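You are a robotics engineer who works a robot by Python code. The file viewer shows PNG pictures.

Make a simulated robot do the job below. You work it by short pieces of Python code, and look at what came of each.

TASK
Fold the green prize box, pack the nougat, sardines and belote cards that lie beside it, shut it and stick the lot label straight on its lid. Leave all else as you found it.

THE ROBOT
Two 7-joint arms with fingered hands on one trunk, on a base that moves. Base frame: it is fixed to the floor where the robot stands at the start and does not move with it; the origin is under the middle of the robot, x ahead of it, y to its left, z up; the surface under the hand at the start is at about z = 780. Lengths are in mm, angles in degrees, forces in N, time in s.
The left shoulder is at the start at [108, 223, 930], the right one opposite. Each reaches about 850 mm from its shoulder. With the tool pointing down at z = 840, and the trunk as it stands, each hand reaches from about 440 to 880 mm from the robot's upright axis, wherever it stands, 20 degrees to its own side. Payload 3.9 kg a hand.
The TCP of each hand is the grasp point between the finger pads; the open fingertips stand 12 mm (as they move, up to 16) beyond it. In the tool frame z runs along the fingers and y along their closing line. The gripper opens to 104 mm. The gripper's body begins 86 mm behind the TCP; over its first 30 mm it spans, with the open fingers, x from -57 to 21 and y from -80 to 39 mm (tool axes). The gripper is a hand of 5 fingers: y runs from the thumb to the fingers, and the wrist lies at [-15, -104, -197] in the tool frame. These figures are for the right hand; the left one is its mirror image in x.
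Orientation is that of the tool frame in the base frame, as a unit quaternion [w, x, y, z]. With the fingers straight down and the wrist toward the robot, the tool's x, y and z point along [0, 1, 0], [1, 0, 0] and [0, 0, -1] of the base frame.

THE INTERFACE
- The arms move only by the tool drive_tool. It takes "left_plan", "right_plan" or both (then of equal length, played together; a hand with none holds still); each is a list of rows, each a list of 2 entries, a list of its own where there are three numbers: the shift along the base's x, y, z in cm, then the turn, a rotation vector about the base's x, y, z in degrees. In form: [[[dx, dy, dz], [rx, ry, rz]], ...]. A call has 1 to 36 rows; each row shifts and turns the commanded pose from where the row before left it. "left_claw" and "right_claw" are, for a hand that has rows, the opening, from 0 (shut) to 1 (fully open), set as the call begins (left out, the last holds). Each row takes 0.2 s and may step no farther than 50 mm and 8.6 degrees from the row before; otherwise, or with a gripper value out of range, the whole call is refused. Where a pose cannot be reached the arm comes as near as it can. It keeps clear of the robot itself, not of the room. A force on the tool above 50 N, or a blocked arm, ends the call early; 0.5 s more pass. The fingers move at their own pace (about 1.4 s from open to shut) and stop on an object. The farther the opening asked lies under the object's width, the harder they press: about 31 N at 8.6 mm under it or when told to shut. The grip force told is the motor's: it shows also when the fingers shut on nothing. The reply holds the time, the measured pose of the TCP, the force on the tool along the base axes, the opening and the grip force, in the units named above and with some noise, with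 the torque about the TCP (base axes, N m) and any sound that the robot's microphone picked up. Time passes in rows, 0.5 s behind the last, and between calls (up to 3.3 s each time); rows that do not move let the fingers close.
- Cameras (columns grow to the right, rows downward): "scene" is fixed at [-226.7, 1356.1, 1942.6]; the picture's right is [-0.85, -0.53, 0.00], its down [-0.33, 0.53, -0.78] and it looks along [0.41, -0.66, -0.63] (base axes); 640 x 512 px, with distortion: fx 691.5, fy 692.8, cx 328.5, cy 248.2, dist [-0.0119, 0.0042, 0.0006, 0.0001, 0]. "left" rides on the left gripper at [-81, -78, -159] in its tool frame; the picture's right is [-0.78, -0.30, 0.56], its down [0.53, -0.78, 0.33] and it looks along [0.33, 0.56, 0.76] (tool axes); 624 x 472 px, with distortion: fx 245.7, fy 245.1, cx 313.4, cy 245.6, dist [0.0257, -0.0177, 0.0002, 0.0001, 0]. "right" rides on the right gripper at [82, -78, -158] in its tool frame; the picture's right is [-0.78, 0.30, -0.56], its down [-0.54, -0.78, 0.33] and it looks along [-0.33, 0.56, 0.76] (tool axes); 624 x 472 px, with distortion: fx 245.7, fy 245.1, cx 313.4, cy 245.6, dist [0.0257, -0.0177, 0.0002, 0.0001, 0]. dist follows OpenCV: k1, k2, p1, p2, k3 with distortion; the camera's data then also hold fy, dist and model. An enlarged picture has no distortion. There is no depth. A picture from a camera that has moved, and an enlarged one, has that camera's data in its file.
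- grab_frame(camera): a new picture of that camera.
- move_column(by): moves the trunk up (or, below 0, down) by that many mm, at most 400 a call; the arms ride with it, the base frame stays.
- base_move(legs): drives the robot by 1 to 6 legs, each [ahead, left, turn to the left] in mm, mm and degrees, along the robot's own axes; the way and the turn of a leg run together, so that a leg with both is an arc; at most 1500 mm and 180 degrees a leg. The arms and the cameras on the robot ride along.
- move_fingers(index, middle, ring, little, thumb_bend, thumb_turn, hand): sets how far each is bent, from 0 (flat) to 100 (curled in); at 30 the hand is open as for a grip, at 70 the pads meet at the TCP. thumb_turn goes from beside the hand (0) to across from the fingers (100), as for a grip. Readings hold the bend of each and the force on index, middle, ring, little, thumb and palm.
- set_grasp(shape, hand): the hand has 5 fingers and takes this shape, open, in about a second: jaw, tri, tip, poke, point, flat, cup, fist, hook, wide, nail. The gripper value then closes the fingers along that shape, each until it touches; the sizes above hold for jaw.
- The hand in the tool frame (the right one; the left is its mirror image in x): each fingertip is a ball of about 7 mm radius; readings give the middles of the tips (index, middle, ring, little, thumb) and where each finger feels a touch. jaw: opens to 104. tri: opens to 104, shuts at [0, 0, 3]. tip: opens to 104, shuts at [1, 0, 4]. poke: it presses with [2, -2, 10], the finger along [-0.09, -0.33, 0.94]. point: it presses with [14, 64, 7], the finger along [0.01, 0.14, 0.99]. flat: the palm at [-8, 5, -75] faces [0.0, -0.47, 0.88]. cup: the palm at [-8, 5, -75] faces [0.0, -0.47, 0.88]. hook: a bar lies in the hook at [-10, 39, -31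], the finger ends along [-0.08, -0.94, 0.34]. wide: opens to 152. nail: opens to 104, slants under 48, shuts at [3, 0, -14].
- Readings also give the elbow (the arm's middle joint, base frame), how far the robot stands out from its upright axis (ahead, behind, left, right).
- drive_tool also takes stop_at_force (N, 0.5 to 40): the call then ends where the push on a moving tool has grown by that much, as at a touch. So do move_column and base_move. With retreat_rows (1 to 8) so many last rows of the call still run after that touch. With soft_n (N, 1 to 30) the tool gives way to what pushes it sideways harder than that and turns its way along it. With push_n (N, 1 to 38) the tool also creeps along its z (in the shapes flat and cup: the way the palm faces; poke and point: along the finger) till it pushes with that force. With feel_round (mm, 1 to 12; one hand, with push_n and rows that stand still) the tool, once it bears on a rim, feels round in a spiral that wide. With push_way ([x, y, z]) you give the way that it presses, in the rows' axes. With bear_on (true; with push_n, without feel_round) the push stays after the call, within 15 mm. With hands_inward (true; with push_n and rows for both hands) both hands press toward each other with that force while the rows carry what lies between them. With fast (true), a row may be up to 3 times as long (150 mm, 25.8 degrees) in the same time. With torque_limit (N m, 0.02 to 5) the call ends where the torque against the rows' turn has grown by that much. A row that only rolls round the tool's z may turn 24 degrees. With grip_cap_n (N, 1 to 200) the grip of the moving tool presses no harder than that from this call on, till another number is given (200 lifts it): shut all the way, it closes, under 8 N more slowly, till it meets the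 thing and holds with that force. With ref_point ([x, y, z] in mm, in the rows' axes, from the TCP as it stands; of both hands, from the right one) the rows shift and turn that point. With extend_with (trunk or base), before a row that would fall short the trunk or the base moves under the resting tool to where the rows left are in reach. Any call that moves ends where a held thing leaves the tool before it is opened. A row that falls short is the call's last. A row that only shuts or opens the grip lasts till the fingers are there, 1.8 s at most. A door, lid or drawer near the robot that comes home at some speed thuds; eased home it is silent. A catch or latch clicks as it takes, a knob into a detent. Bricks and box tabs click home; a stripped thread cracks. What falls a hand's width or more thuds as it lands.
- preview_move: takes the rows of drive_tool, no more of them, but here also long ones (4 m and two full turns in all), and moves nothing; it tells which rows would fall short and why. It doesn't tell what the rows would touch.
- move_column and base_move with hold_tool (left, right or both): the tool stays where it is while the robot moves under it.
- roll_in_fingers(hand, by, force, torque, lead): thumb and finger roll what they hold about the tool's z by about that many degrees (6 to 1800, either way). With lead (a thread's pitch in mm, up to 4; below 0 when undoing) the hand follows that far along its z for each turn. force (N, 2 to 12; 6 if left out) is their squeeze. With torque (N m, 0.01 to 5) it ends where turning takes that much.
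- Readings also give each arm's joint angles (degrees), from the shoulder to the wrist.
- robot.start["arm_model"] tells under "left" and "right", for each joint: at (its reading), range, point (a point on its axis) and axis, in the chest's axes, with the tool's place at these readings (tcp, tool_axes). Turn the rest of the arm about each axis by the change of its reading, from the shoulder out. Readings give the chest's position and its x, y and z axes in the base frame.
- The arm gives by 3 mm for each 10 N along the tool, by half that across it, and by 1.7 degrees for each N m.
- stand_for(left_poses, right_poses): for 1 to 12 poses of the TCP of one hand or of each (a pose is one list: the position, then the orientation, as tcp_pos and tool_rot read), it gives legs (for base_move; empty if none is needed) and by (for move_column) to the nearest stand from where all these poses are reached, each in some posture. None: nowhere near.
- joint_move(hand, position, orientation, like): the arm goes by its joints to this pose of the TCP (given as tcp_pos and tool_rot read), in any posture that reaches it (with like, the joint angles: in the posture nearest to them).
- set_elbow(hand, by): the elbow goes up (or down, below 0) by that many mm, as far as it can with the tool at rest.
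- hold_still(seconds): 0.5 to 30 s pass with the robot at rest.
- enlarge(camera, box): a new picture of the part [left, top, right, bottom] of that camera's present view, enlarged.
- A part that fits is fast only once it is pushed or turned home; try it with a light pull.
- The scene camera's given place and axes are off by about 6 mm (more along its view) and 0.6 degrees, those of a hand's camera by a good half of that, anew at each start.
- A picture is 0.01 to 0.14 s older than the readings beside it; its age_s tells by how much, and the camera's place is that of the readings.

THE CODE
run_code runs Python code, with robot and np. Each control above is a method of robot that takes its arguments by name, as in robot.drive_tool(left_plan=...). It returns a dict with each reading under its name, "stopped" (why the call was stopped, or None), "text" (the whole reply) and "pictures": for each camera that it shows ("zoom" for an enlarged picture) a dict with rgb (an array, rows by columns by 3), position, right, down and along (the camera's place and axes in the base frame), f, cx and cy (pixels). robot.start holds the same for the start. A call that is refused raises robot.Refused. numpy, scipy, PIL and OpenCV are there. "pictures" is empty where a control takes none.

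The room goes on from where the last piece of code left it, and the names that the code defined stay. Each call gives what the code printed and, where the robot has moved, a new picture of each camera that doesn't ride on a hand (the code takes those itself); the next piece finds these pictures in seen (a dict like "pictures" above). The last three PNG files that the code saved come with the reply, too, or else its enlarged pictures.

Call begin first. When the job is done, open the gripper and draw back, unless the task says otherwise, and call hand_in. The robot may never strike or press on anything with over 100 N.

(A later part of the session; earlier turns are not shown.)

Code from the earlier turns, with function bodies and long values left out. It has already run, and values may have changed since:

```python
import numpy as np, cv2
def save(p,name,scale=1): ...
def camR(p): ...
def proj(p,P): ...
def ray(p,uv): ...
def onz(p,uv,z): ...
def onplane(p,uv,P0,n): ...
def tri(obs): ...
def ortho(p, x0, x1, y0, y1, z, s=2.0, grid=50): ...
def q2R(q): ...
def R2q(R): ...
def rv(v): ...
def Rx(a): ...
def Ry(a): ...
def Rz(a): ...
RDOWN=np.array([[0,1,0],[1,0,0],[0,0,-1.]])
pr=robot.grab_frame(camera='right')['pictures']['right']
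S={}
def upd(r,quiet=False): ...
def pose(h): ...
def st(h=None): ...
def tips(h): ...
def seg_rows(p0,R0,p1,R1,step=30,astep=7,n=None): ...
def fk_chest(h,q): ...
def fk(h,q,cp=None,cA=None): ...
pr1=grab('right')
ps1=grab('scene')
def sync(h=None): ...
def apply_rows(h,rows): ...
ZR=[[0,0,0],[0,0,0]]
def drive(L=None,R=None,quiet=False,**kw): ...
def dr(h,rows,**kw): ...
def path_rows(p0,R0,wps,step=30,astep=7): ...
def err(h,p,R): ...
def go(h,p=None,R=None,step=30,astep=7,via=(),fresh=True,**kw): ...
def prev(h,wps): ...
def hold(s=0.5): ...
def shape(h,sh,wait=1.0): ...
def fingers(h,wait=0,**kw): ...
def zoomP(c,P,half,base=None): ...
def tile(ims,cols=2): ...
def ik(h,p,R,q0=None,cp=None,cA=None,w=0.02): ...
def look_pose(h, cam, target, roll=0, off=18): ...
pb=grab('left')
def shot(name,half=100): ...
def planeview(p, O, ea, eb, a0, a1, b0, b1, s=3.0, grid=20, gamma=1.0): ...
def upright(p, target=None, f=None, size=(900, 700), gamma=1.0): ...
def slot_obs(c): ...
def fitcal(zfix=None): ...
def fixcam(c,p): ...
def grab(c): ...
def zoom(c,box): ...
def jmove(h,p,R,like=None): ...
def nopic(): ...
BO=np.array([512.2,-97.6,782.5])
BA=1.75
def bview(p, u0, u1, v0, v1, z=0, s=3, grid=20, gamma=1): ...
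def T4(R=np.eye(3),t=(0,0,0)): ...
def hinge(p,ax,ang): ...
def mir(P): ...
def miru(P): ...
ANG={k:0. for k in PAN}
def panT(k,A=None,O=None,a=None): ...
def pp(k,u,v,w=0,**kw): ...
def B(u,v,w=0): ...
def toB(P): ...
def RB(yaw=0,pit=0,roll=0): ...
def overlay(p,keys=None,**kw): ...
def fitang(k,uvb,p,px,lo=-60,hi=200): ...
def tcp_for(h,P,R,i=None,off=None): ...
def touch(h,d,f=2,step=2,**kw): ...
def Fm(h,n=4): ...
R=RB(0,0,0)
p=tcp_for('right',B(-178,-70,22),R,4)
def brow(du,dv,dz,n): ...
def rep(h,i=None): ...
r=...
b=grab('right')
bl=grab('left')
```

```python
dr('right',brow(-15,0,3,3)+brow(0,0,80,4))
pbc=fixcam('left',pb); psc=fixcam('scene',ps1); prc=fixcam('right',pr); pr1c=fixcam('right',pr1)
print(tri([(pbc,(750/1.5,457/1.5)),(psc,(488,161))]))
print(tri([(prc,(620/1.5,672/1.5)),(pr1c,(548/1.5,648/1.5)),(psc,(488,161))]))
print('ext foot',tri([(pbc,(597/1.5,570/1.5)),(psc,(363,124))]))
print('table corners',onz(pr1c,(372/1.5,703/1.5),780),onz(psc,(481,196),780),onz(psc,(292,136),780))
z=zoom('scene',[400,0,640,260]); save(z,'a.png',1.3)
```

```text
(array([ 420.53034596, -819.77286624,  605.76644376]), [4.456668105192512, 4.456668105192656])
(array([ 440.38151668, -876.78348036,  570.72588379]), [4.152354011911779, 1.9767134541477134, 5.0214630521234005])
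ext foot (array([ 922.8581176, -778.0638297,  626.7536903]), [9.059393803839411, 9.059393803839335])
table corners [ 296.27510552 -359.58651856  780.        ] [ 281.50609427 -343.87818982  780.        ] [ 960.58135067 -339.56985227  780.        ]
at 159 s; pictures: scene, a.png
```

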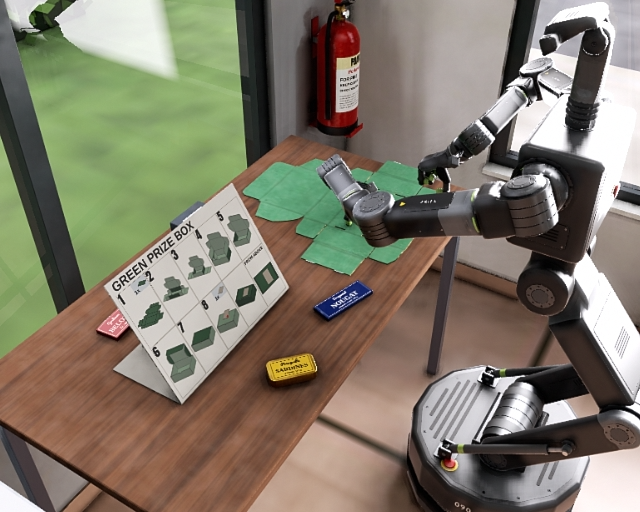

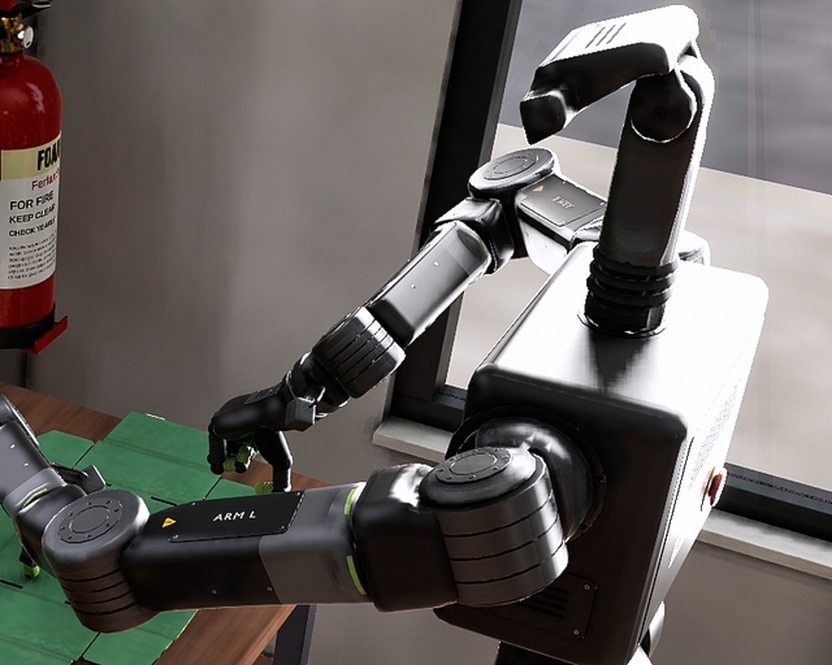

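```python
src = r'''
SLB=np.array([[41.9,114.3],[-41.9,114.3],[41.9,-114.3],[-41.9,-114.3]])
def locate(cams=('left','right'),tol=25,setit=True):
    global BO,BA
    pts=[]
    for c in cams:
        base=grab(c); H,W=base['rgb'].shape[:2]
        for k,(u,v) in enumerate(SLB):
            P=B(u,v); uv=proj(base,P)
            if not(10<uv[0]<W-10 and 10<uv[1]<H-10): continue
            d=np.linalg.norm(P-base['position']); z=zoomP(c,P,max(52,base['f']*(tol+35)/d),base)
            R=Rz(BA); a=tol+6; b=tol+22
            im=planeview(z,P,-R[:,1],R[:,0],-a,a,-b,b,4,0).astype(int)
            g=im[...,1]; gm=(im[...,1]-im[...,0]>15)
            if gm.mean()<0.25: continue
            m=(g<np.median(g[gm])*0.55).astype(np.uint8)
            n,lab,stt,cen=cv2.connectedComponentsWithStats(m)
            for i in range(1,n):
                yy,xx=np.nonzero(lab==i)
                if len(xx)<500: continue
                (cx,cy),(w,h),an=cv2.minAreaRect(np.c_[xx,yy].astype(np.float32))
                if 120<max(w,h)<146 and 10<min(w,h)<30:
                    Q=P-R[:,1]*(-a+(cx+.5)/4)+R[:,0]*(b-(cy+.5)/4); pts.append((c,k,Q[:2]))
    ks={k for c,k,Q in pts}
    if len(ks)<2: print('locate: too few',pts); return pts
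    A=np.array([SLB[k] for c,k,Q in pts]); Q=np.array([Q for c,k,Q in pts])
    a0=A-A.mean(0); q0=Q-Q.mean(0); an=np.degrees(np.arctan2((a0[:,0]*q0[:,1]-a0[:,1]*q0[:,0]).sum(),(a0*q0).sum()))
    R=Rz(an)[:2,:2]; o=Q.mean(0)-R@A.mean(0)
    print('box',o.round(1),round(an,2),[(c[0],k) for c,k,Q in pts],'res',np.abs(A@R.T+o-Q).max().round(1))
    if setit: BO=np.array([o[0],o[1],BO[2]]); BA=float(an)
    return pts
'''
open('/workdir/h8.py','w').write(src); exec(src)
go('right',(400,-290,960),Rz(20)@RDOWN)
locate()
b=grab('right'); save(tile([ortho(b,230,650,-450,100,780,1.5),ortho(pr1c,230,650,-450,100,780,1.5)]),'a.png')
```

```text
err right (array([-2.1, -1.6, -1.5]), array([ 0. , -0.2,  0. ]))
box [521.1 -96.7] 3.4 [('l', 0), ('l', 1), ('l', 2), ('l', 3), ('r', 1), ('r', 2), ('r', 3)] res 1.7
at 161 s; pictures: scene, a.png
```

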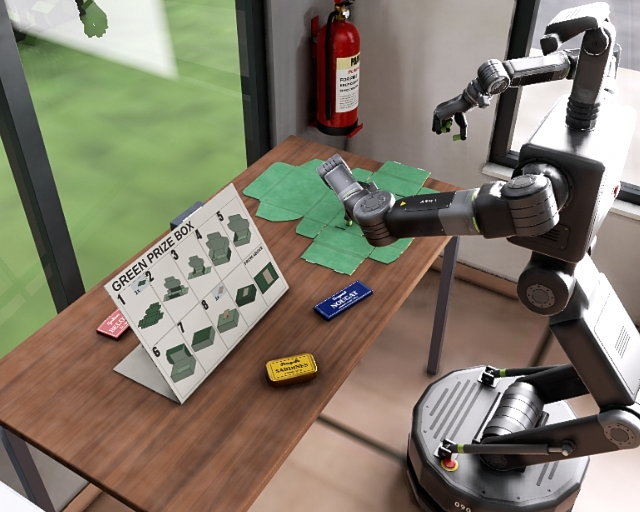

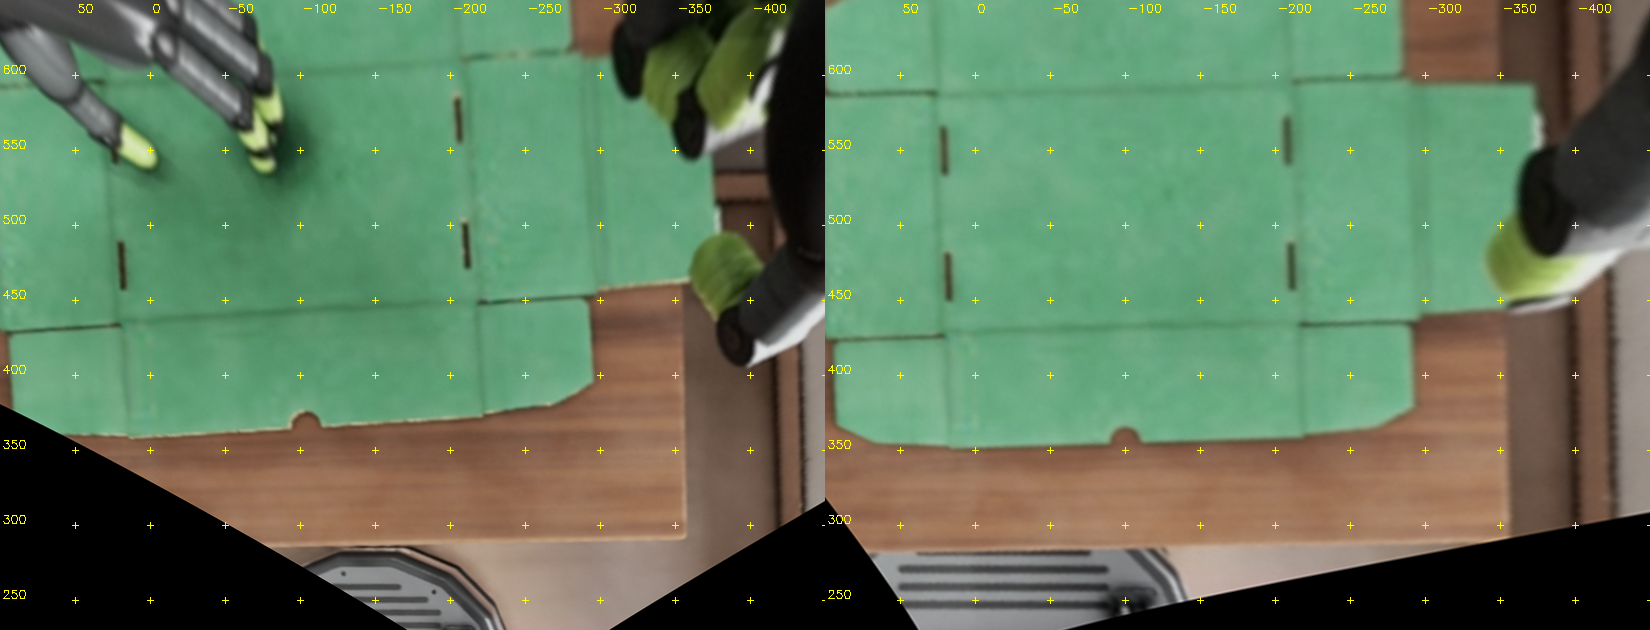

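```python
def wrow(dx,dy,dz,n,rz=0): return [[[dx/n/10,dy/n/10,dz/n/10],[0,0,rz/n]] for _ in range(n)]
p0=pose('left')[0]
r=dr('left',wrow(-10,-25,0,8,-1.2)+[ZR]*2,push_n=10); rep('left'); print(pose('left')[0]-p0)
locate(tol=35); nopic()
```

```text
left tip [[6.0, -7.2, 9.3], [22.5, -7.2, 9.5], [39.0, -9.2, 13.2], [54.6, -11.4, 26.7], [13.6, 69.1, 10.9]] F [1.4, 3.5, 11.4] ff [0.3, 5.8, 0.0, 0.0, 5.0, 0.1] bend [46.0, 46.0, 46.0, 46.0, 47.0, 99.0]
[ -8.2 -22.4  -0.3]
box [ 519.1 -101.9] 3.14 [('l', 0), ('l', 0), ('l', 1), ('l', 3), ('r', 1), ('r', 2), ('r', 3)] res 33.5
at 164 s; pictures: scene, n.png
```

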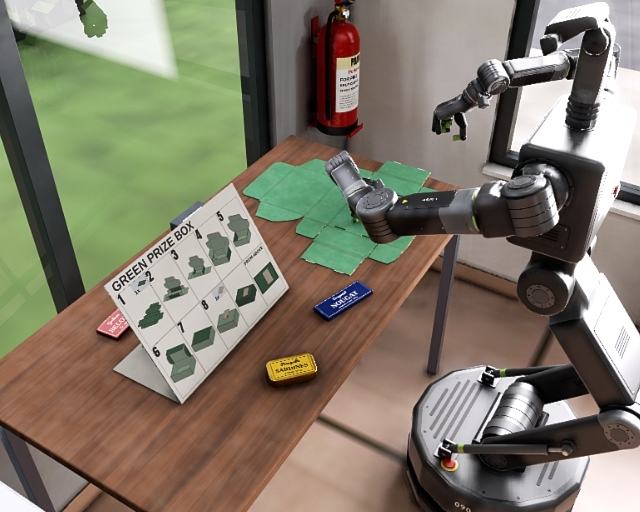

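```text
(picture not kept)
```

```python
s=open('/workdir/h8.py').read()
s=s.replace("    A=np.array([SLB[k] for c,k,Q in pts])","""    best=None
    for i in range(len(pts)):
        for j in range(i):
            if pts[i][1]==pts[j][1]: continue
            da=SLB[pts[i][1]]-SLB[pts[j][1]]; dq=pts[i][2]-pts[j][2]
            R=Rz(np.degrees(np.arctan2(dq[1],dq[0])-np.arctan2(da[1],da[0])))[:2,:2]; o=pts[i][2]-R@SLB[pts[i][1]]
            inl=[x for x in pts if np.linalg.norm(R@SLB[x[1]]+o-x[2])<4]
            if len({x[1] for x in inl})>1 and (best is None or len(inl)>len(best)): best=inl
    if best is None: print('locate: no fit',pts); return pts
    pts=best
    A=np.array([SLB[k] for c,k,Q in pts])""")
open('/workdir/h8.py','w').write(s); exec(s)
sync('left'); dr('left',wrow(0,0,25,2)); dr('left',[ZR]*5,claw=1.0); locate()
go('left',B(40,30,25),RB(-90,0,0)); touch('left',(0,0,-25),2)
r=dr('left',[ZR]*6,push_n=6); print(r['left_touch'],S['left_fingertips']); p0=pose('left')[0]
r=dr('left',wrow(-10,-25,0,8,-1.2)+[ZR]*2,push_n=6); rep('left'); print(pose('left')[0]-p0)
locate(tol=35); nopic()
```

```text
box [519.8 -97.1] 3.39 [('l', 0), ('l', 1), ('l', 3), ('r', 1), ('r', 2), ('r', 3)] res 1.3
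STOPPED: stopped in row 10 (left hand): the force on the tool changed by as much as was asked; the commanded pose now lies on the row's line, as far along as the tool got
[None, [9.3, 60.6, 11.9], None, None, None] [[-5.7, 58.1, 3.2], [11.3, 57.9, 4.1], [27.4, 59.7, 0.0], [43.0, 56.5, -18.7], [0.2, -58.8, 2.3]]
left tip [[25.0, -53.3, 9.2], [41.5, -55.3, 8.1], [58.0, -55.4, 12.6], [73.6, -52.1, 31.4], [32.7, 63.5, 8.3]] F [1.6, 2.6, 5.6] ff [0.0, 6.1, 0.0, 0.0, 0.0, 0.1] bend [30.0, 30.0, 30.0, 30.0, 34.0, 97.0]
[ -8.2 -23.4  -0.5]
box [519.6 -96.6] 3.53 [('l', 1), ('l', 3), ('r', 0), ('r', 1), ('r', 2), ('r', 3)] res 0.5
at 178 s; pictures: scene, n.png
```

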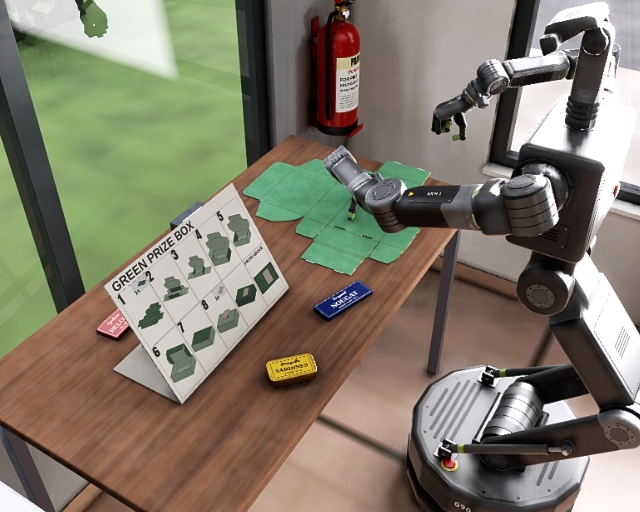

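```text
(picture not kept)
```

```python
sync('left'); dr('left',wrow(0,0,25,2)); shape('left','wide'); dr('left',[ZR]*4,claw=1.0); print(S['left_fingertips'],S['left_bend'])
R=RB(-90,0,0)
go('left',B(30,10,15),R); touch('left',(0,0,-35),2)
r=dr('left',[ZR]*6,push_n=6); print(r['left_touch'],S['left_fingertips']); p0=pose('left')[0]
r=dr('left',wrow(-10,-25,0,8,-1.2)+[ZR]*2,push_n=6); rep('left'); print(pose('left')[0]-p0)
locate(tol=35); 
b=grab('right'); save(upright(zoomP('right',B(30,10,30),110,b)),'a.png')
```

```text
[[-6.2, 82.6, -14.6], [10.9, 83.3, -12.6], [28.8, 83.0, -17.0], [46.0, 78.3, -38.3], [-0.2, -83.6, -14.5]] [14.0, 16.0, 13.0, 0.0, 0.0, 100.0]
STOPPED: stopped in row 15 (left hand): the force on the tool changed by as much as was asked; the commanded pose now lies on the row's line, as far along as the tool got
[None, [10.5, 87.7, -7.0], None, None, [0.2, -83.3, -9.0]] [[-6.2, 82.6, -14.6], [12.1, 82.8, -14.5], [28.8, 83.0, -17.0], [46.0, 78.3, -38.3], [-0.2, -83.6, -14.5]]
left tip [[14.8, -94.7, 9.3], [32.1, -95.6, 7.7], [49.8, -95.6, 11.9], [66.9, -90.9, 33.3], [23.7, 71.4, 6.9]] F [1.2, 2.9, 6.3] ff [0.1, 4.9, 0.1, 0.0, 0.8, 0.0] bend [14.0, 16.0, 13.0, 0.0, 0.0, 100.0]
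[ -7.4 -23.9   0.4]
box [519.4 -96.6] 3.62 [('l', 3), ('r', 0), ('r', 1), ('r', 2), ('r', 3)] res 0.4
at 190 s; pictures: scene, a.png
```

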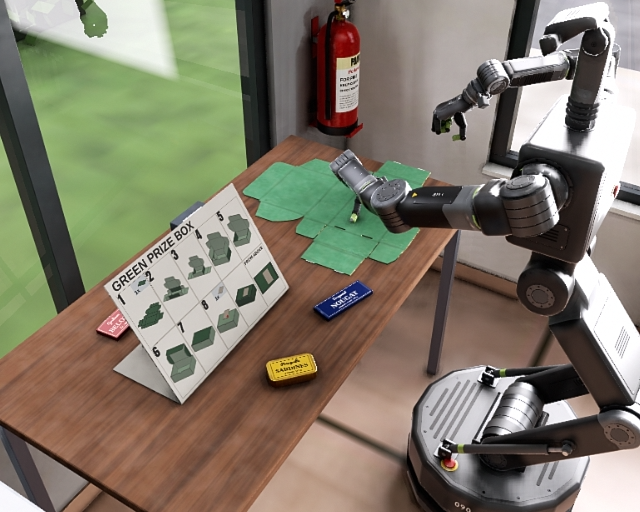

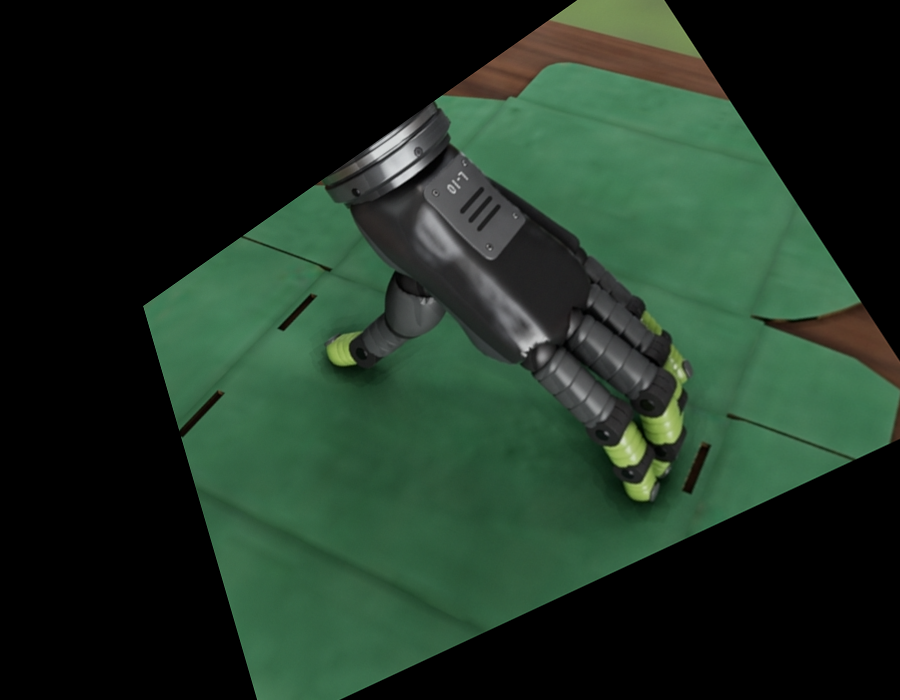

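```python
sync('left'); dr('left',wrow(0,0,70,3)); shape('left','point'); shape('right','point'); print(S['left_fingertips'],S['right_fingertips'])
RL=RB(-15,0,0); RR=RB(15,0,0)
pL=tcp_for('left',B(95,210,22),RL,0); pR=tcp_for('right',B(95,-215,22),RR,0)
print(prev('left',[(pL,RL),(pL+[-135,-65,-20],RL)])); print(prev('right',[(pR,RR),(pR+[-135,-60,-20],RR)]))
go('left',pL,RL,via=[(pL+[0,-30,50],RL)]); go('right',pR,RR,via=[(pR+[0,0,50],RR)]); st()
touch('left',(0,0,-25),1.5); touch('right',(0,0,-25),1.5); rep('left',0); rep('right',0); print(S.get('left_touch'),S.get('right_touch'))
save(tile([upright(grab('left'),size=(700,560)),upright(grab('right'),size=(700,560))]),'a.png')
```

```text
[[-13.6, 62.5, -0.3], [8.7, -7.3, -58.1], [24.7, -10.1, -62.2], [36.9, -10.0, -66.2], [-17.6, 31.1, -27.1]] [[13.9, 63.3, 0.2], [-10.3, -7.2, -57.6], [-24.9, -9.2, -63.2], [-36.5, -10.4, -67.3], [18.6, 30.7, -27.2]]
every row is in reach
left fingertips at the last pose, as now bent (base frame): [[466.0, 54.0, 784.0], [402.0, 90.0, 842.0], [402.0, 107.0, 846.0], [405.0, 119.0, 851.0], [434.0, 56.0, 811.0]]
every row is in reach
right fingertips at the last pose, as now bent (base frame): [[491.0, -366.0, 787.0], [433.0, -411.0, 845.0], [435.0, -426.0, 850.0], [438.0, -438.0, 854.0], [460.0, -373.0, 814.0]]
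  err right (array([-1.6, -2. , -1.7]), array([0.1, 0.2, 0.1]))
left p [543.2, 143.0, 802.5] F [0.5, -0.2, 0.2] T [-0.01, -0.01, -0.01] ff [0.1, 0.0, 0.1, 0.0, 0.1, 0.0] bend [29.0, 100.0, 100.0, 100.0, 99.0, 87.0] j [69, 40, -89, 94, 39, -53, 59] elb [266, 417, 1071]
right p [570.7, -340.5, 803.0] F [0.3, 0.5, 0.5] T [0.01, 0.04, 0.0] ff [0.1, 0.0, 0.0, 0.0, 0.0, 0.0] bend [29.0, 100.0, 100.0, 100.0, 99.0, 87.0] j [76, 56, -98, 78, 79, -30, 10] elb [213, -485, 1120]
STOPPED: stopped in row 13 (left hand): the force on the tool changed by as much as was asked; the commanded pose now lies on the row's line, as far along as the tool got
STOPPED: stopped in row 12 (right hand): the force on the tool changed by as much as was asked; the commanded pose now lies on the row's line, as far along as the tool got
left tip [93.4, 211.4, 5.0] F [0.1, -0.4, 0.2] ff [0.5, 0.0, 0.0, 0.0, 0.0, 0.1] bend [29.0, 100.0, 100.0, 100.0, 99.0, 87.0]
right tip [90.9, -217.3, 2.8] F [0.9, 0.4, 1.4] ff [1.4, 0.0, 0.0, 0.0, 0.0, 0.1] bend [29.0, 100.0, 100.0, 100.0, 99.0, 87.0]
[[-14.1, 62.7, 6.3], None, None, None, None] [[13.3, 61.9, 5.8], None, None, None, None]
at 208 s; pictures: scene, a.png
```

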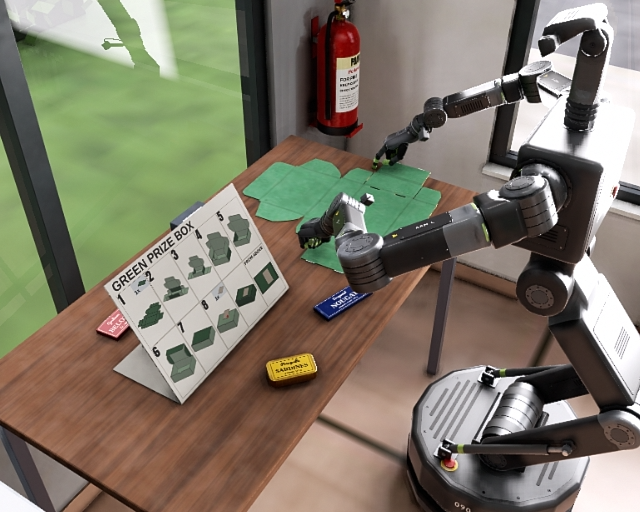

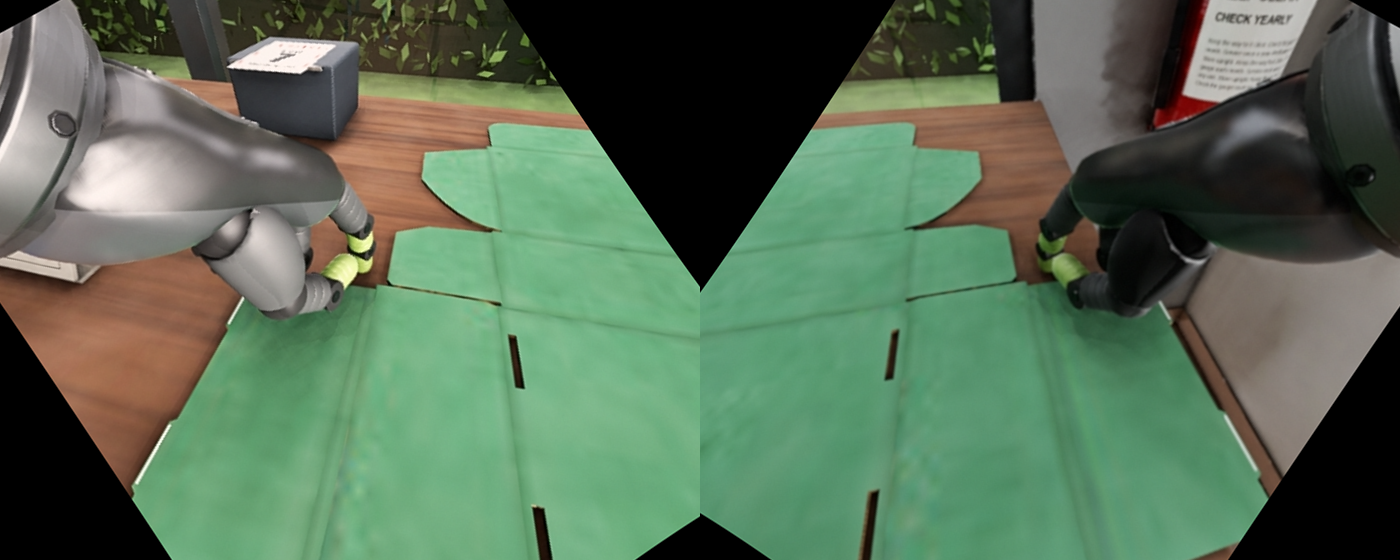

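```python
sync()
def Bf(O,a,u,v): return np.array(O)+Rz(a)[:2,:2]@np.array([u,v])
def push2(O,a,n):
    dl=Bf(O,a,82,198)-tips('left')[0][:2]; dR=Bf(O,a,82,-206)-tips('right')[0][:2]
    print(dl,dR)
    r=drive(L=wrow(dl[0],dl[1],0,n)+[ZR]*2,R=wrow(dR[0],dR[1],0,n)+[ZR]*2,push_n=2); print(r['left_mean force'],r['right_mean force'])
push2((495,-120),2.5,12)
BO=np.array([495,-120,782.5]); BA=2.5; locate(); rep('left',0); rep('right',0); nopic()
```

```text
[-31.01239001 -38.91475596] [-37.97362386 -14.56984148]
[0.6, 0.98, 2.8] [1.1, 0.17, 3.3]
box [ 493.7 -122.1] 2.79 [('l', 0), ('l', 1), ('r', 2), ('r', 3)] res 0.5
left tip [85.8, 197.8, 2.9] F [0.7, 0.9, 1.8] ff [2.4, 0.0, 0.0, 0.0, 0.1, 0.0] bend [29.0, 100.0, 100.0, 100.0, 99.0, 87.0]
right tip [82.9, -205.6, 3.5] F [0.5, -0.4, 3.2] ff [3.2, 0.0, 0.0, 0.0, 0.0, 0.0] bend [29.0, 100.0, 100.0, 100.0, 99.0, 87.0]
at 211 s; pictures: scene, n.png
```

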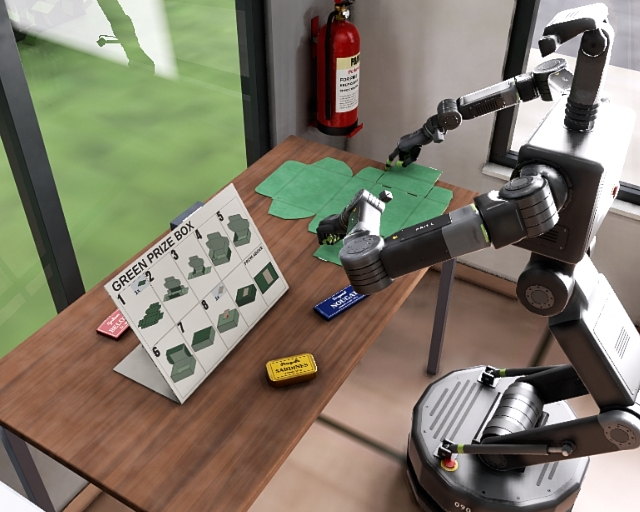

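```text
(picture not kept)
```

```python
push2((392,-135),1.1,24)
BO=np.array([392,-135,782.5]); BA=1.1; locate(); rep('left',0); rep('right',0)
sync(); drive(L=wrow(4,4,4,1)+wrow(0,0,150,5),R=wrow(4,-2,4,1)+wrow(0,0,150,5)); st(); locate()
z=zoom('scene',[380,200,640,512]); save(z,'a.png')
```

```text
[-99.54004058 -15.09488183] [-108.53153243  -15.9790136 ]
[1.15, 0.34, 3.83] [1.49, -0.2, 3.91]
box [ 392.8 -137.2] 1.32 [('l', 0), ('l', 1), ('r', 2), ('r', 3)] res 1.6
left tip [83.5, 202.1, 3.2] F [1.1, 0.6, 2.9] ff [4.2, 0.0, 0.0, 0.1, 0.1, 0.2] bend [29.0, 100.0, 100.0, 100.0, 99.0, 87.0]
right tip [82.3, -205.2, 2.9] F [1.0, 0.2, 2.2] ff [3.6, 0.1, 0.0, 0.0, 0.0, 0.0] bend [30.0, 100.0, 100.0, 100.0, 99.0, 87.0]
left p [418.6, 95.8, 936.3] F [-0.2, 0.4, -1.1] T [0.0, 0.01, 0.02] ff [0.0, 0.1, 0.0, 0.0, 0.1, 0.1] bend [29.0, 100.0, 100.0, 100.0, 99.0, 87.0] j [72, 42, -78, 128, 42, -85, 71] elb [263, 426, 1098]
right p [428.2, -373.5, 936.4] F [0.6, -0.5, 1.0] T [-0.01, -0.02, 0.0] ff [0.0, 0.0, 0.0, 0.0, 0.1, 0.0] bend [29.0, 100.0, 100.0, 100.0, 98.0, 87.0] j [79, 86, -85, 115, 78, -47, 14] elb [61, -552, 1173]
box [ 391.8 -136.5] 1.1 [('l', 0), ('l', 1), ('r', 0), ('r', 2), ('r', 3)] res 0.6
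at 220 s; pictures: scene, a.png
```

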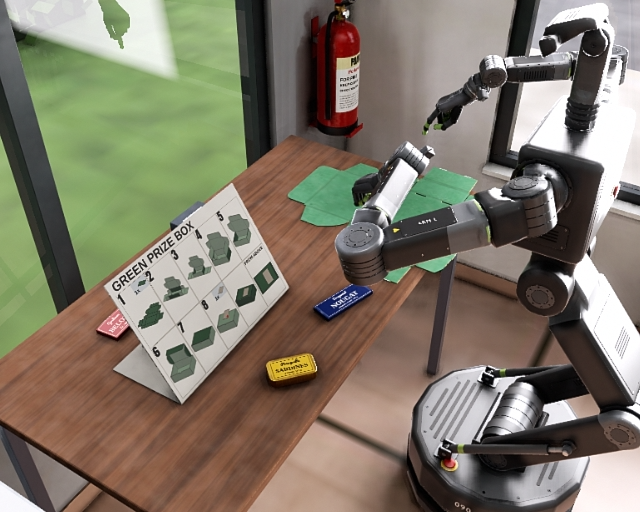

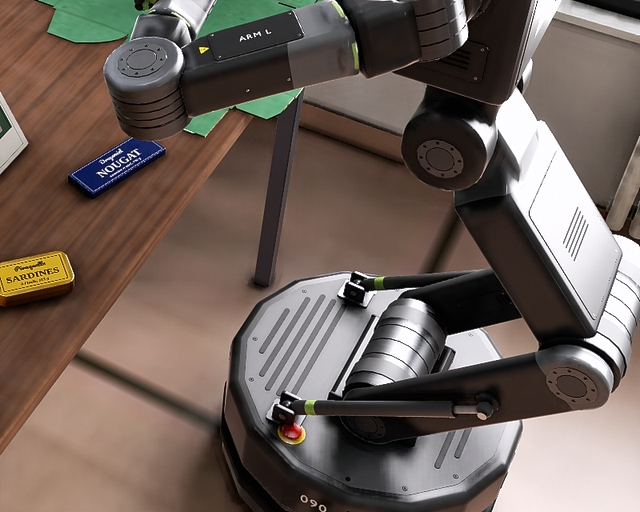

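```python
best=[]
for cam in [(150,600,1150),(100,550,1100),(200,650,1200),(50,650,1100)]:
  for roll in range(-180,180,30):
    p,R=look_pose('left',cam,(-600,0,400),roll,off=5)
    q,e1,e2=ik('left',p,R)
    if e1<1 and e2<1: best.append((np.abs(q-np.array(S['left_joint angles'])).max(),cam,roll,p.round(),q.round()))
best.sort(key=lambda x:x[0])
for b in best[:5]: print(b)
nopic()
```

```text
(np.float64(83.89073760752665), (100, 550, 1100), -150, array([-46., 484., 990.]), array([  77.,  126., -104.,   98.,  120., -113.,   -5.]))
(np.float64(84.70237093917714), (150, 600, 1150), -180, array([   2.,  517., 1054.]), array([  57.,  126.,  -83.,   92.,  127., -113.,   19.]))
(np.float64(87.14232158158991), (50, 650, 1100), -180, array([ -89.,  551., 1006.]), array([  70.,  129., -101.,   80.,  117., -113.,    7.]))
(np.float64(89.72637633408151), (200, 650, 1200), 120, array([  71.,  533., 1113.]), array([  39.,  132.,  -59.,   94.,  129., -113.,   78.]))
(np.float64(90.05242284926163), (150, 600, 1150), -150, array([   4.,  532., 1040.]), array([  47.,  118.,  -83.,   85.,  133., -113.,  -14.]))
at 220 s; pictures: n.png
```

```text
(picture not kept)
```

```python
for pit,yaw in [(35,40),(45,30),(30,70),(40,60)]:
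    R=Rz(yaw)@Ry(pit)@RDOWN; p=np.array([230,520,930.]); q,e1,e2=ik('left',p,R); print(pit,yaw,q.round(),round(e1),round(e2))
R=Rz(50)@Ry(40)@RDOWN
print(prev('left',[((380,350,1000),Rz(10)@RDOWN),(p,R)]))
go('left',p,R,via=[((380,350,1000),Rz(10)@RDOWN)]); st('left')
b=grab('left'); save(tile([b['rgb'],ortho(b,-1400,400,-900,900,0,0.3,200)]),'a.png')
```

```text
35 40 [ 79. 107. -86. 109.  90. -80.  42.] 0 0
45 30 [ 77. 100. -84. 101.  95. -88.  30.] 0 0
30 70 [ 79. 111. -87. 115.  84. -79.  75.] 0 0
40 60 [ 80. 107. -87. 106.  94. -82.  58.] 0 0
every row is in reach
left fingertips at the last pose, as now bent (base frame): [[270.0, 549.0, 889.0], [242.0, 551.0, 979.0], [230.0, 562.0, 984.0], [223.0, 572.0, 988.0], [269.0, 541.0, 931.0]]
  err left (array([-4.7,  3. ,  0.6]), array([-0.2, -0.3,  0.1]))
left p [225.3, 523.0, 930.6] F [0.2, -0.1, 0.5] T [-0.03, 0.0, 0.03] ff [0.0, 0.0, 0.1, 0.0, 0.1, 0.0] bend [29.0, 100.0, 100.0, 100.0, 99.0, 87.0] j [68, 108, -78, 106, 96, -79, 48] elb [-51, 538, 1218]
at 224 s; pictures: scene, a.png
```

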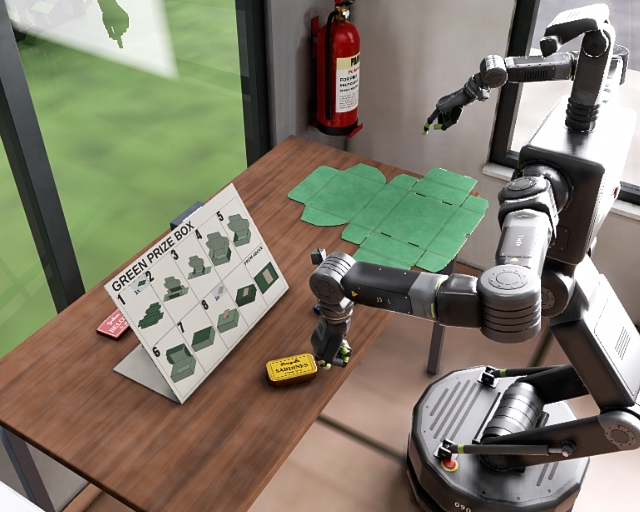

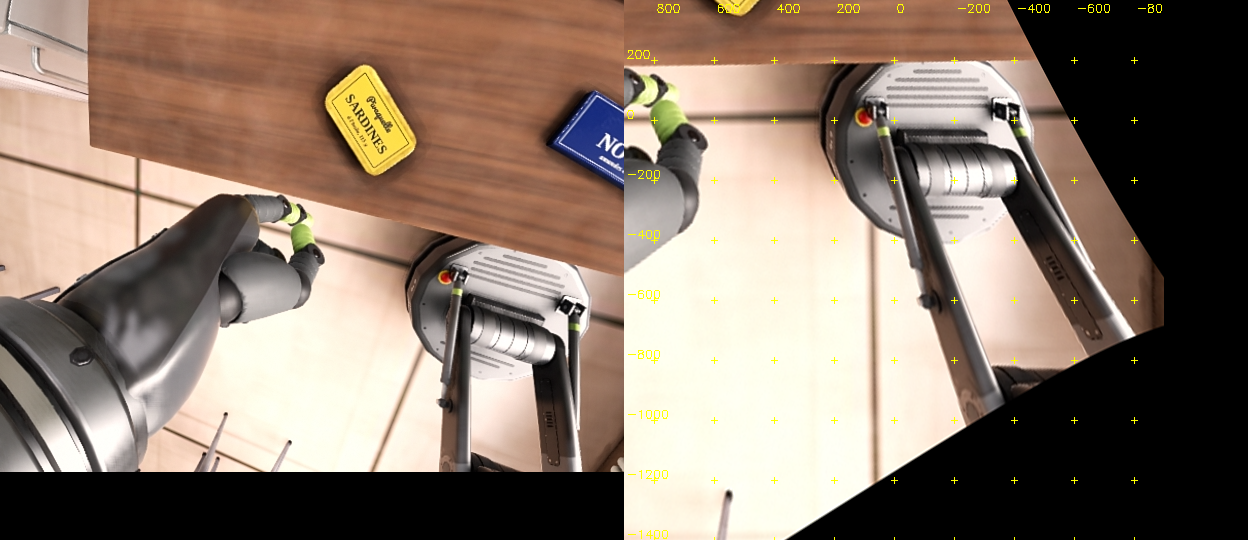

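```python
go('left',(420,100,980),Rz(-40)@RDOWN,via=[((380,350,1000),Rz(10)@RDOWN)])
go('right',(450,-280,980),Rz(15)@RDOWN)
r=upd(robot.base_move(legs=[[-130,-100,0]])); print(S['robot x, y, heading']); sync()
r=upd(robot.move_column(by=-60)); sync(); print(S['chest position'],S['chest axes'])
shape('left','jaw',0); shape('right','flat'); 
go('left',B(35,50,120),RB(-90)); locate(); st()
for a,pit in [(0,-25),(90,0),(135,10)]:
    R=RB(0,pit); p=tcp_for('right',pp('fw',-128,-60,-9.5,fw=a),R,1); q,e1,e2=ik('right',p,R); print(a,p.round(),q.round(),round(e1),round(e2),fk('right',q)[2][[3,5]].round().tolist())
nopic()
```

```text
err left (array([ 1.7, -3.9, -1.8]), array([ 0.5, -0. , -0.1]))
[-129.5, -105.4, 0.0]
[-130.0, -103.7, 1115.3] [[0.9956, 0.0022, -0.0934], [-0.0021, 1.0, 0.0007], [0.0934, -0.0005, 0.9956]]
box [ 393.  -135.3] 0.88 [('l', 0), ('l', 1), ('l', 2), ('l', 3), ('r', 0), ('r', 1), ('r', 2), ('r', 3)] res 1.2
left p [425.4, -86.8, 903.0] F [0.6, -0.5, -0.3] T [-0.01, 0.02, 0.0] ff [0.0, 0.0, 0.0, 0.0, 0.1, 0.0] bend [31.0, 30.0, 30.0, 30.0, 33.0, 97.0] j [76, 18, -57, 70, 88, -81, -44] elb [212, 206, 1018]
right p [323.6, -382.6, 919.1] F [-0.4, 0.5, -0.1] T [-0.01, 0.03, -0.02] ff [0.1, 0.0, 0.0, 0.0, 0.0, 0.0] bend [0.0, 0.0, 0.0, 1.0, 32.0, 0.0] j [61, 71, -49, 124, 65, -71, 35] elb [14, -634, 1054]
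0 [ 178. -188.  710.] [ 19.  37. -84. 129. -44. -88.  85.] 0 0 [[-25.0, -508.0, 846.0], [1.0, -206.0, 845.0]]
90 [ 201. -188.  811.] [  47.   33.  -71.  141.   16. -110.   78.] 0 0 [[101.0, -488.0, 901.0], [97.0, -204.0, 1008.0]]
135 [ 237. -187.  821.] [  57.   33.  -67.  131.   37. -106.   77.] 0 0 [[135.0, -490.0, 940.0], [168.0, -203.0, 1033.0]]
at 238 s; pictures: scene, n.png
```

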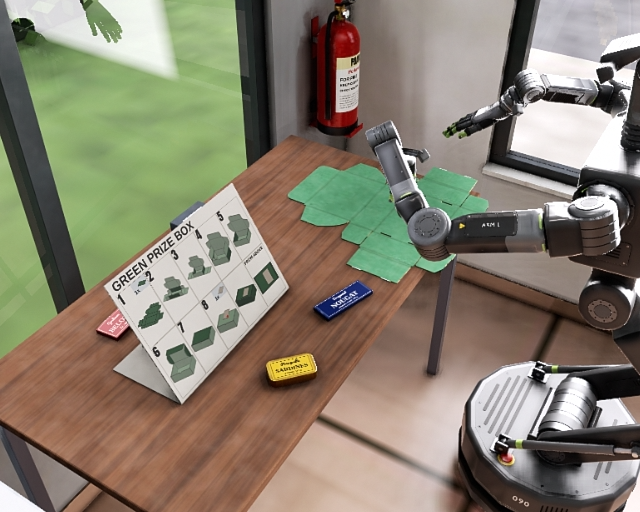

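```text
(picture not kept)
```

```python
shape('right','point'); fingers('right',index=0,wait=1); print(S['right_fingertips'],S['right_bend'])
for yaw in [30,45]:
  for a,pit in [(0,-30),(90,0),(135,10)]:
    R=RB(yaw,pit); p=tcp_for('right',pp('fw',-132,-30,-9.5,fw=a),R,0); q,e1,e2=ik('right',p,R); print(yaw,a,p.round(),q.round(),round(e1),round(e2),fk('right',q)[2][[3,5]].round().tolist())
R=RB(40,-30); p=tcp_for('right',B(-132,-30,-25),R,0); d=Rz(BA+40)@np.array([1,0,0.])
print(prev('right',[(p-70*d+[0,0,150],R),(p-70*d,R),(p,R)]))
print(toB(p+np.array(S['right_fingertips'])@R.T).round())
go('left',B(35,50,25),RB(-90)); touch('left',(0,0,-25),2); r=dr('left',[ZR]*8,push_n=10,bear_on=True); rep('left')
nopic()
```

```text
[[11.1, 96.6, -24.2], [-9.5, -6.6, -57.2], [-24.7, -9.7, -63.2], [-36.7, -9.6, -67.5], [18.1, 31.1, -27.2]] [0.0, 100.0, 100.0, 100.0, 99.0, 87.0]
30 0 [ 206. -214.  704.] [-19.  34. -25. 126.   0. -22.  18.] 0 0 [[-191.0, -503.0, 852.0], [51.0, -324.0, 822.0]]
30 90 [ 229. -226.  811.] [ 47.  53. -62. 138.  36. -74.  46.] 0 0 [[56.0, -577.0, 960.0], [147.0, -292.0, 1008.0]]
30 135 [ 267. -227.  818.] [ 58.  46. -64. 126.  51. -81.  40.] 0 0 [[104.0, -551.0, 975.0], [216.0, -275.0, 1031.0]]
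45 0 [ 220. -226.  704.] [ -2.  53. -38. 120.  23. -11.  11.] 0 0 [[-105.0, -582.0, 904.0], [99.0, -373.0, 822.0]]
45 90 [ 247. -244.  811.] [ 50.  58. -61. 131.  52. -61.  23.] 0 0 [[45.0, -597.0, 986.0], [185.0, -329.0, 1008.0]]
45 135 [ 286. -245.  818.] [ 60.  49. -63. 120.  62. -74.  18.] 0 0 [[97.0, -564.0, 987.0], [249.0, -305.0, 1031.0]]
right hand would fall short: row 1, 2 (row 1: joint 4 at its end (1 is at the shoulder); short by 101.0 mm and 19.0 degrees; another posture of the arm reaches the last pose; with extend_with the robot looks for a place from which the rows are in reach)
right fingertips at the last pose, as now bent (base frame): [[261.0, -168.0, 758.0], [195.0, -253.0, 734.0], [201.0, -268.0, 738.0], [207.0, -278.0, 741.0], [213.0, -200.0, 727.0]]
[[-132.  -30.  -25.]
 [-200. -114.  -48.]
 [-194. -129.  -44.]
 [-188. -140.  -41.]
 [-181.  -62.  -55.]]
STOPPED: stopped in row 10 (left hand): the force on the tool changed by as much as was asked; the commanded pose now lies on the row's line, as far along as the tool got
left tip [[31.0, -7.8, 8.6], [47.0, -10.2, 9.0], [62.7, -10.5, 12.4], [79.9, -7.2, 31.8], [35.9, 107.9, 8.5]] F [0.3, 3.3, 8.8] ff [0.0, 9.5, 0.0, 0.0, 0.3, 0.0] bend [31.0, 30.0, 30.0, 30.0, 35.0, 97.0]
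at 248 s; pictures: scene, n.png
```

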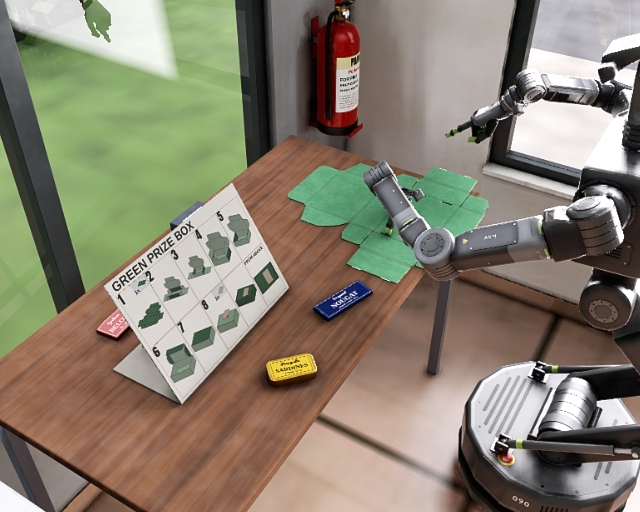

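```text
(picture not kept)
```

```python
sync('left'); dr('left',wrow(0,0,100,4))
r=upd(robot.base_move(legs=[[-70,0,0]])); r=upd(robot.move_column(by=30)); sync(); print(S['robot x, y, heading'],S['chest position'])
go('left',B(35,45,100),RB(-75,1)); locate(); st()
R=RB(40,-30); p=tcp_for('right',B(-132,-30,-25),R,0); d=Rz(BA+40)@np.array([1,0,0.])
R1=RB(40,0); p1=tcp_for('right',B(-200,-90,60),R1,0)
print(prev('right',[(p1,R1),(p-70*d,R),(p,R)]))
print(prev('left',[(B(35,45,10),RB(-75,1))]))
nopic()
```

```text
[-196.2, -102.6, 0.0] [-209.2, -105.8, 1147.4]
box [ 392.3 -137.2] 0.93 [('l', 0), ('l', 1), ('l', 2), ('l', 3), ('r', 0), ('r', 1), ('r', 2), ('r', 3)] res 1.0
left p [426.3, -89.8, 882.8] F [0.3, 0.8, 0.2] T [-0.01, 0.05, 0.0] ff [0.0, 0.1, 0.0, 0.0, 0.0, 0.0] bend [31.0, 30.0, 30.0, 30.0, 35.0, 97.0] j [71, 4, -41, 46, 66, -78, -48] elb [136, 126, 1031]
right p [253.1, -382.8, 949.7] F [-0.6, 0.1, -0.5] T [0.0, -0.01, 0.0] ff [0.0, 0.1, 0.0, 0.1, 0.1, 0.0] bend [0.0, 100.0, 100.0, 100.0, 99.0, 87.0] j [48, 66, -35, 122, 62, -77, 31] elb [-56, -618, 1054]
every row is in reach
right fingertips at the last pose, as now bent (base frame): [[261.0, -170.0, 757.0], [195.0, -255.0, 734.0], [200.0, -270.0, 738.0], [207.0, -280.0, 741.0], [213.0, -202.0, 727.0]]
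every row is in reach
left fingertips at the last pose, as now bent (base frame): [[437.0, -147.0, 790.0], [454.0, -144.0, 789.0], [469.0, -140.0, 793.0], [484.0, -134.0, 812.0], [410.0, -34.0, 794.0]]
at 258 s; pictures: scene, n.png
```

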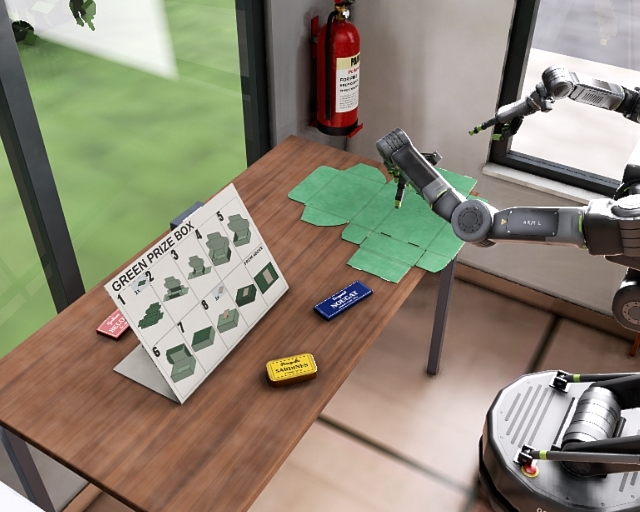

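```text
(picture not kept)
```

```python
src = r'''
def press(h,P,R,f=10,h0=22):
    go(h,np.asarray(P)+[0,0,h0],R); touch(h,(0,0,-h0-15),2,quiet=True); r=dr(h,[ZR]*8,push_n=f,bear_on=True); rep(h)
def tippath(h,i,pts,step=12,astep=5,fresh=True,off=None,**kw):
    off=np.array(S[h+'_fingertips'][i]) if off is None else np.asarray(off,float)
    wps=[(np.asarray(P,float)-R@off,R) for P,R in pts]
    return go(h,wps[-1][0],wps[-1][1],step,astep,via=wps[:-1],fresh=fresh,**kw)
def views(*cs,target=None,name='a.png',size=(700,520),f=None,extra=(),ov=None):
    ims=[]; global V; V={}
    for c in cs:
        if c=='scene': p=zoomP('scene',B(60,0,60) if target is None else target,105); ims.append(p)
        else: p=upright(grab(c),target,f,size=size,gamma=0.85); ims.append(p)
        V[c]=p
    if ov is not None: ims=[overlay(p,ov or None) for p in ims]
    save(tile(ims+list(extra),len(ims)+len(extra)),name)
'''
open('/workdir/h9.py','w').write(src); exec(src)
press('left',B(35,45,0),RB(-75,1))
go('right',p-70*d,R,via=[(p1,R1)]); rep('right',0)
go('right',p,R,step=15); rep('right',0); st('right')
def fwp(a,r=-132,v=-30): return pp('fw',r,v,-9.5,fw=a), RB(40,np.interp(a,[0,20,90,135],[-30,-30,0,10]))
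for aa in ([0,5],[10,15],[20,25,30]):
    tippath('right',0,[fwp(a) for a in aa],step=5); rep('right',0); print(S.get('right_touch'))
views('left','right',target=B(-90,0,20))
```

```text
left tip [[44.9, -10.9, 7.9], [62.1, -8.7, 8.7], [76.3, -5.5, 11.5], [92.2, 1.9, 30.8], [20.1, 102.3, 9.3]] F [-0.8, 1.3, 9.2] ff [0.0, 8.9, 0.1, 0.0, 0.0, 0.0] bend [31.0, 31.0, 30.0, 30.0, 35.0, 97.0]
  err right (array([ 2. , -0.3, -2.4]), array([ 0.1, -0. ,  0.1]))
right tip [-183.7, -75.3, -27.4] F [-0.3, -0.3, 0.2] ff [0.1, 0.0, 0.0, 0.0, 0.1, 0.0] bend [0.0, 100.0, 100.0, 100.0, 99.0, 87.0]
  err right (array([-0. ,  0. ,  3.4]), array([ 0.1,  0.1, -0.2]))
right tip [-131.8, -30.3, -21.6] F [0.1, -0.2, -0.3] ff [0.1, 0.0, 0.0, 0.0, 0.1, 0.1] bend [0.0, 100.0, 100.0, 100.0, 99.0, 87.0]
right p [214.0, -224.6, 691.6] F [0.1, -0.2, -0.3] T [0.0, -0.03, 0.03] ff [0.1, 0.0, 0.0, 0.0, 0.1, 0.1] bend [0.0, 100.0, 100.0, 100.0, 99.0, 87.0] j [9, 46, -47, 104, 12, -8, 25] elb [-133, -553, 907]
  err right (array([-1.7, -0.2, -2.7]), array([-0.4, -0.2,  0.1]))
right tip [-135.7, -29.5, -3.7] F [0.1, -0.1, -0.9] ff [1.4, 0.0, 0.0, 0.0, 0.1, 0.1] bend [0.0, 100.0, 100.0, 100.0, 99.0, 87.0]
[[11.3, 82.4, -56.2], None, None, None, None]
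right tip [-129.1, -28.4, 3.0] F [0.0, -0.8, -1.0] ff [1.5, 0.0, 0.0, 0.1, 0.0, 0.0] bend [0.0, 100.0, 100.0, 100.0, 99.0, 87.0]
[[10.8, 76.5, -52.9], None, None, None, None]
right tip [-131.7, -29.7, 23.7] F [-0.9, 1.1, -2.2] ff [2.9, 0.0, 0.0, 0.0, 0.0, 0.0] bend [0.0, 100.0, 100.0, 100.0, 99.0, 87.0]
[[7.8, 104.2, -38.2], None, None, None, None]
at 276 s; pictures: scene, a.png
```

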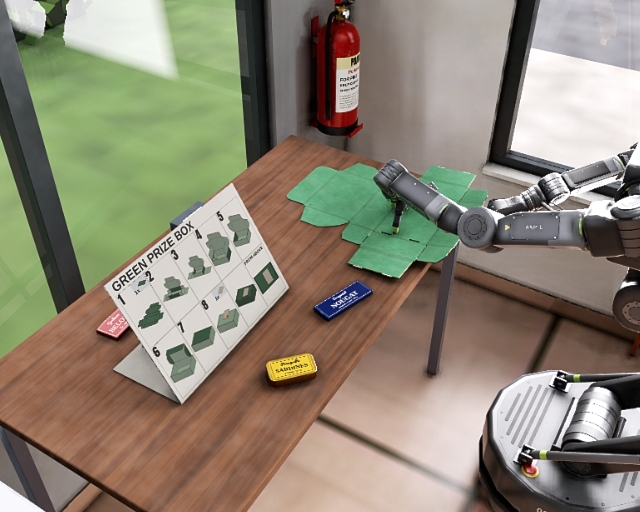

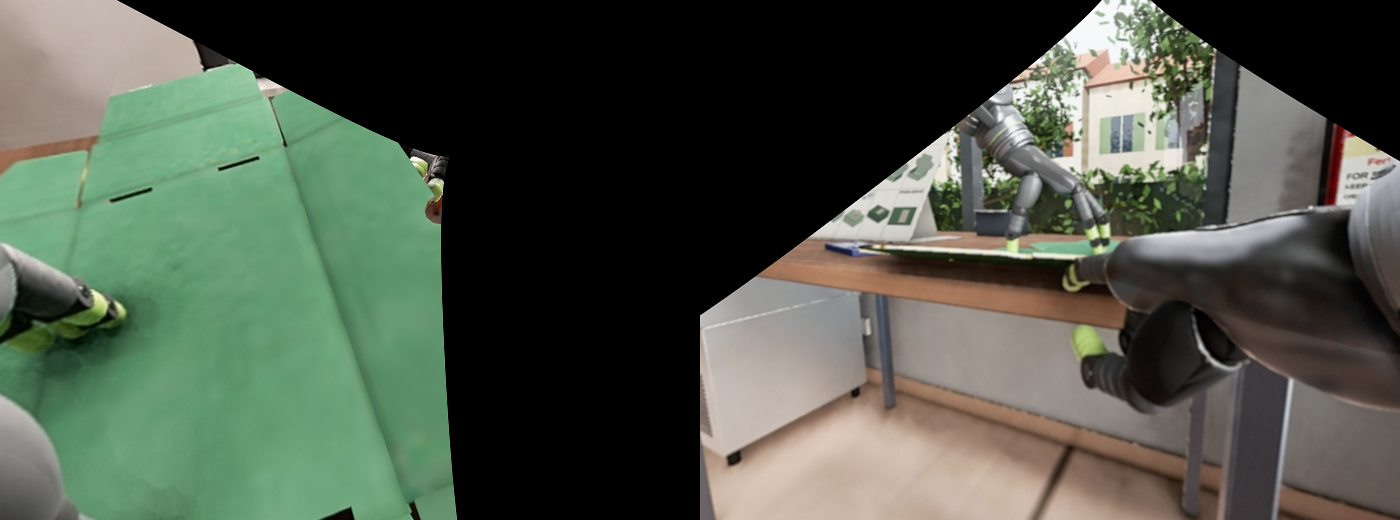

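```python
print(S['right_fingertips'],pose('right')[0]); rep('left')
b=grab('right'); z=upright(zoomP('right',B(-110,0,10),110,b),size=(800,500))
ANG['fw']=20
zs=zoomP('scene',B(-30,0,10),85)
save(tile([z,overlay(zs)]),'a.png')
```

```text
[[12.2, 101.2, -31.5], [-9.5, -6.6, -57.2], [-24.7, -9.7, -63.2], [-36.7, -9.6, -67.5], [18.1, 31.1, -27.2]] [ 210.9 -229.8  734.3]
left tip [[46.4, -10.3, 11.2], [62.9, -10.0, 11.8], [77.8, -4.8, 14.8], [93.7, 2.3, 34.2], [21.3, 101.4, 15.3]] F [1.4, 0.2, 10.8] ff [0.9, 4.6, 0.0, 0.0, 4.6, 0.0] bend [31.0, 29.0, 30.0, 30.0, 38.0, 97.0]
at 279 s; pictures: a.png
```

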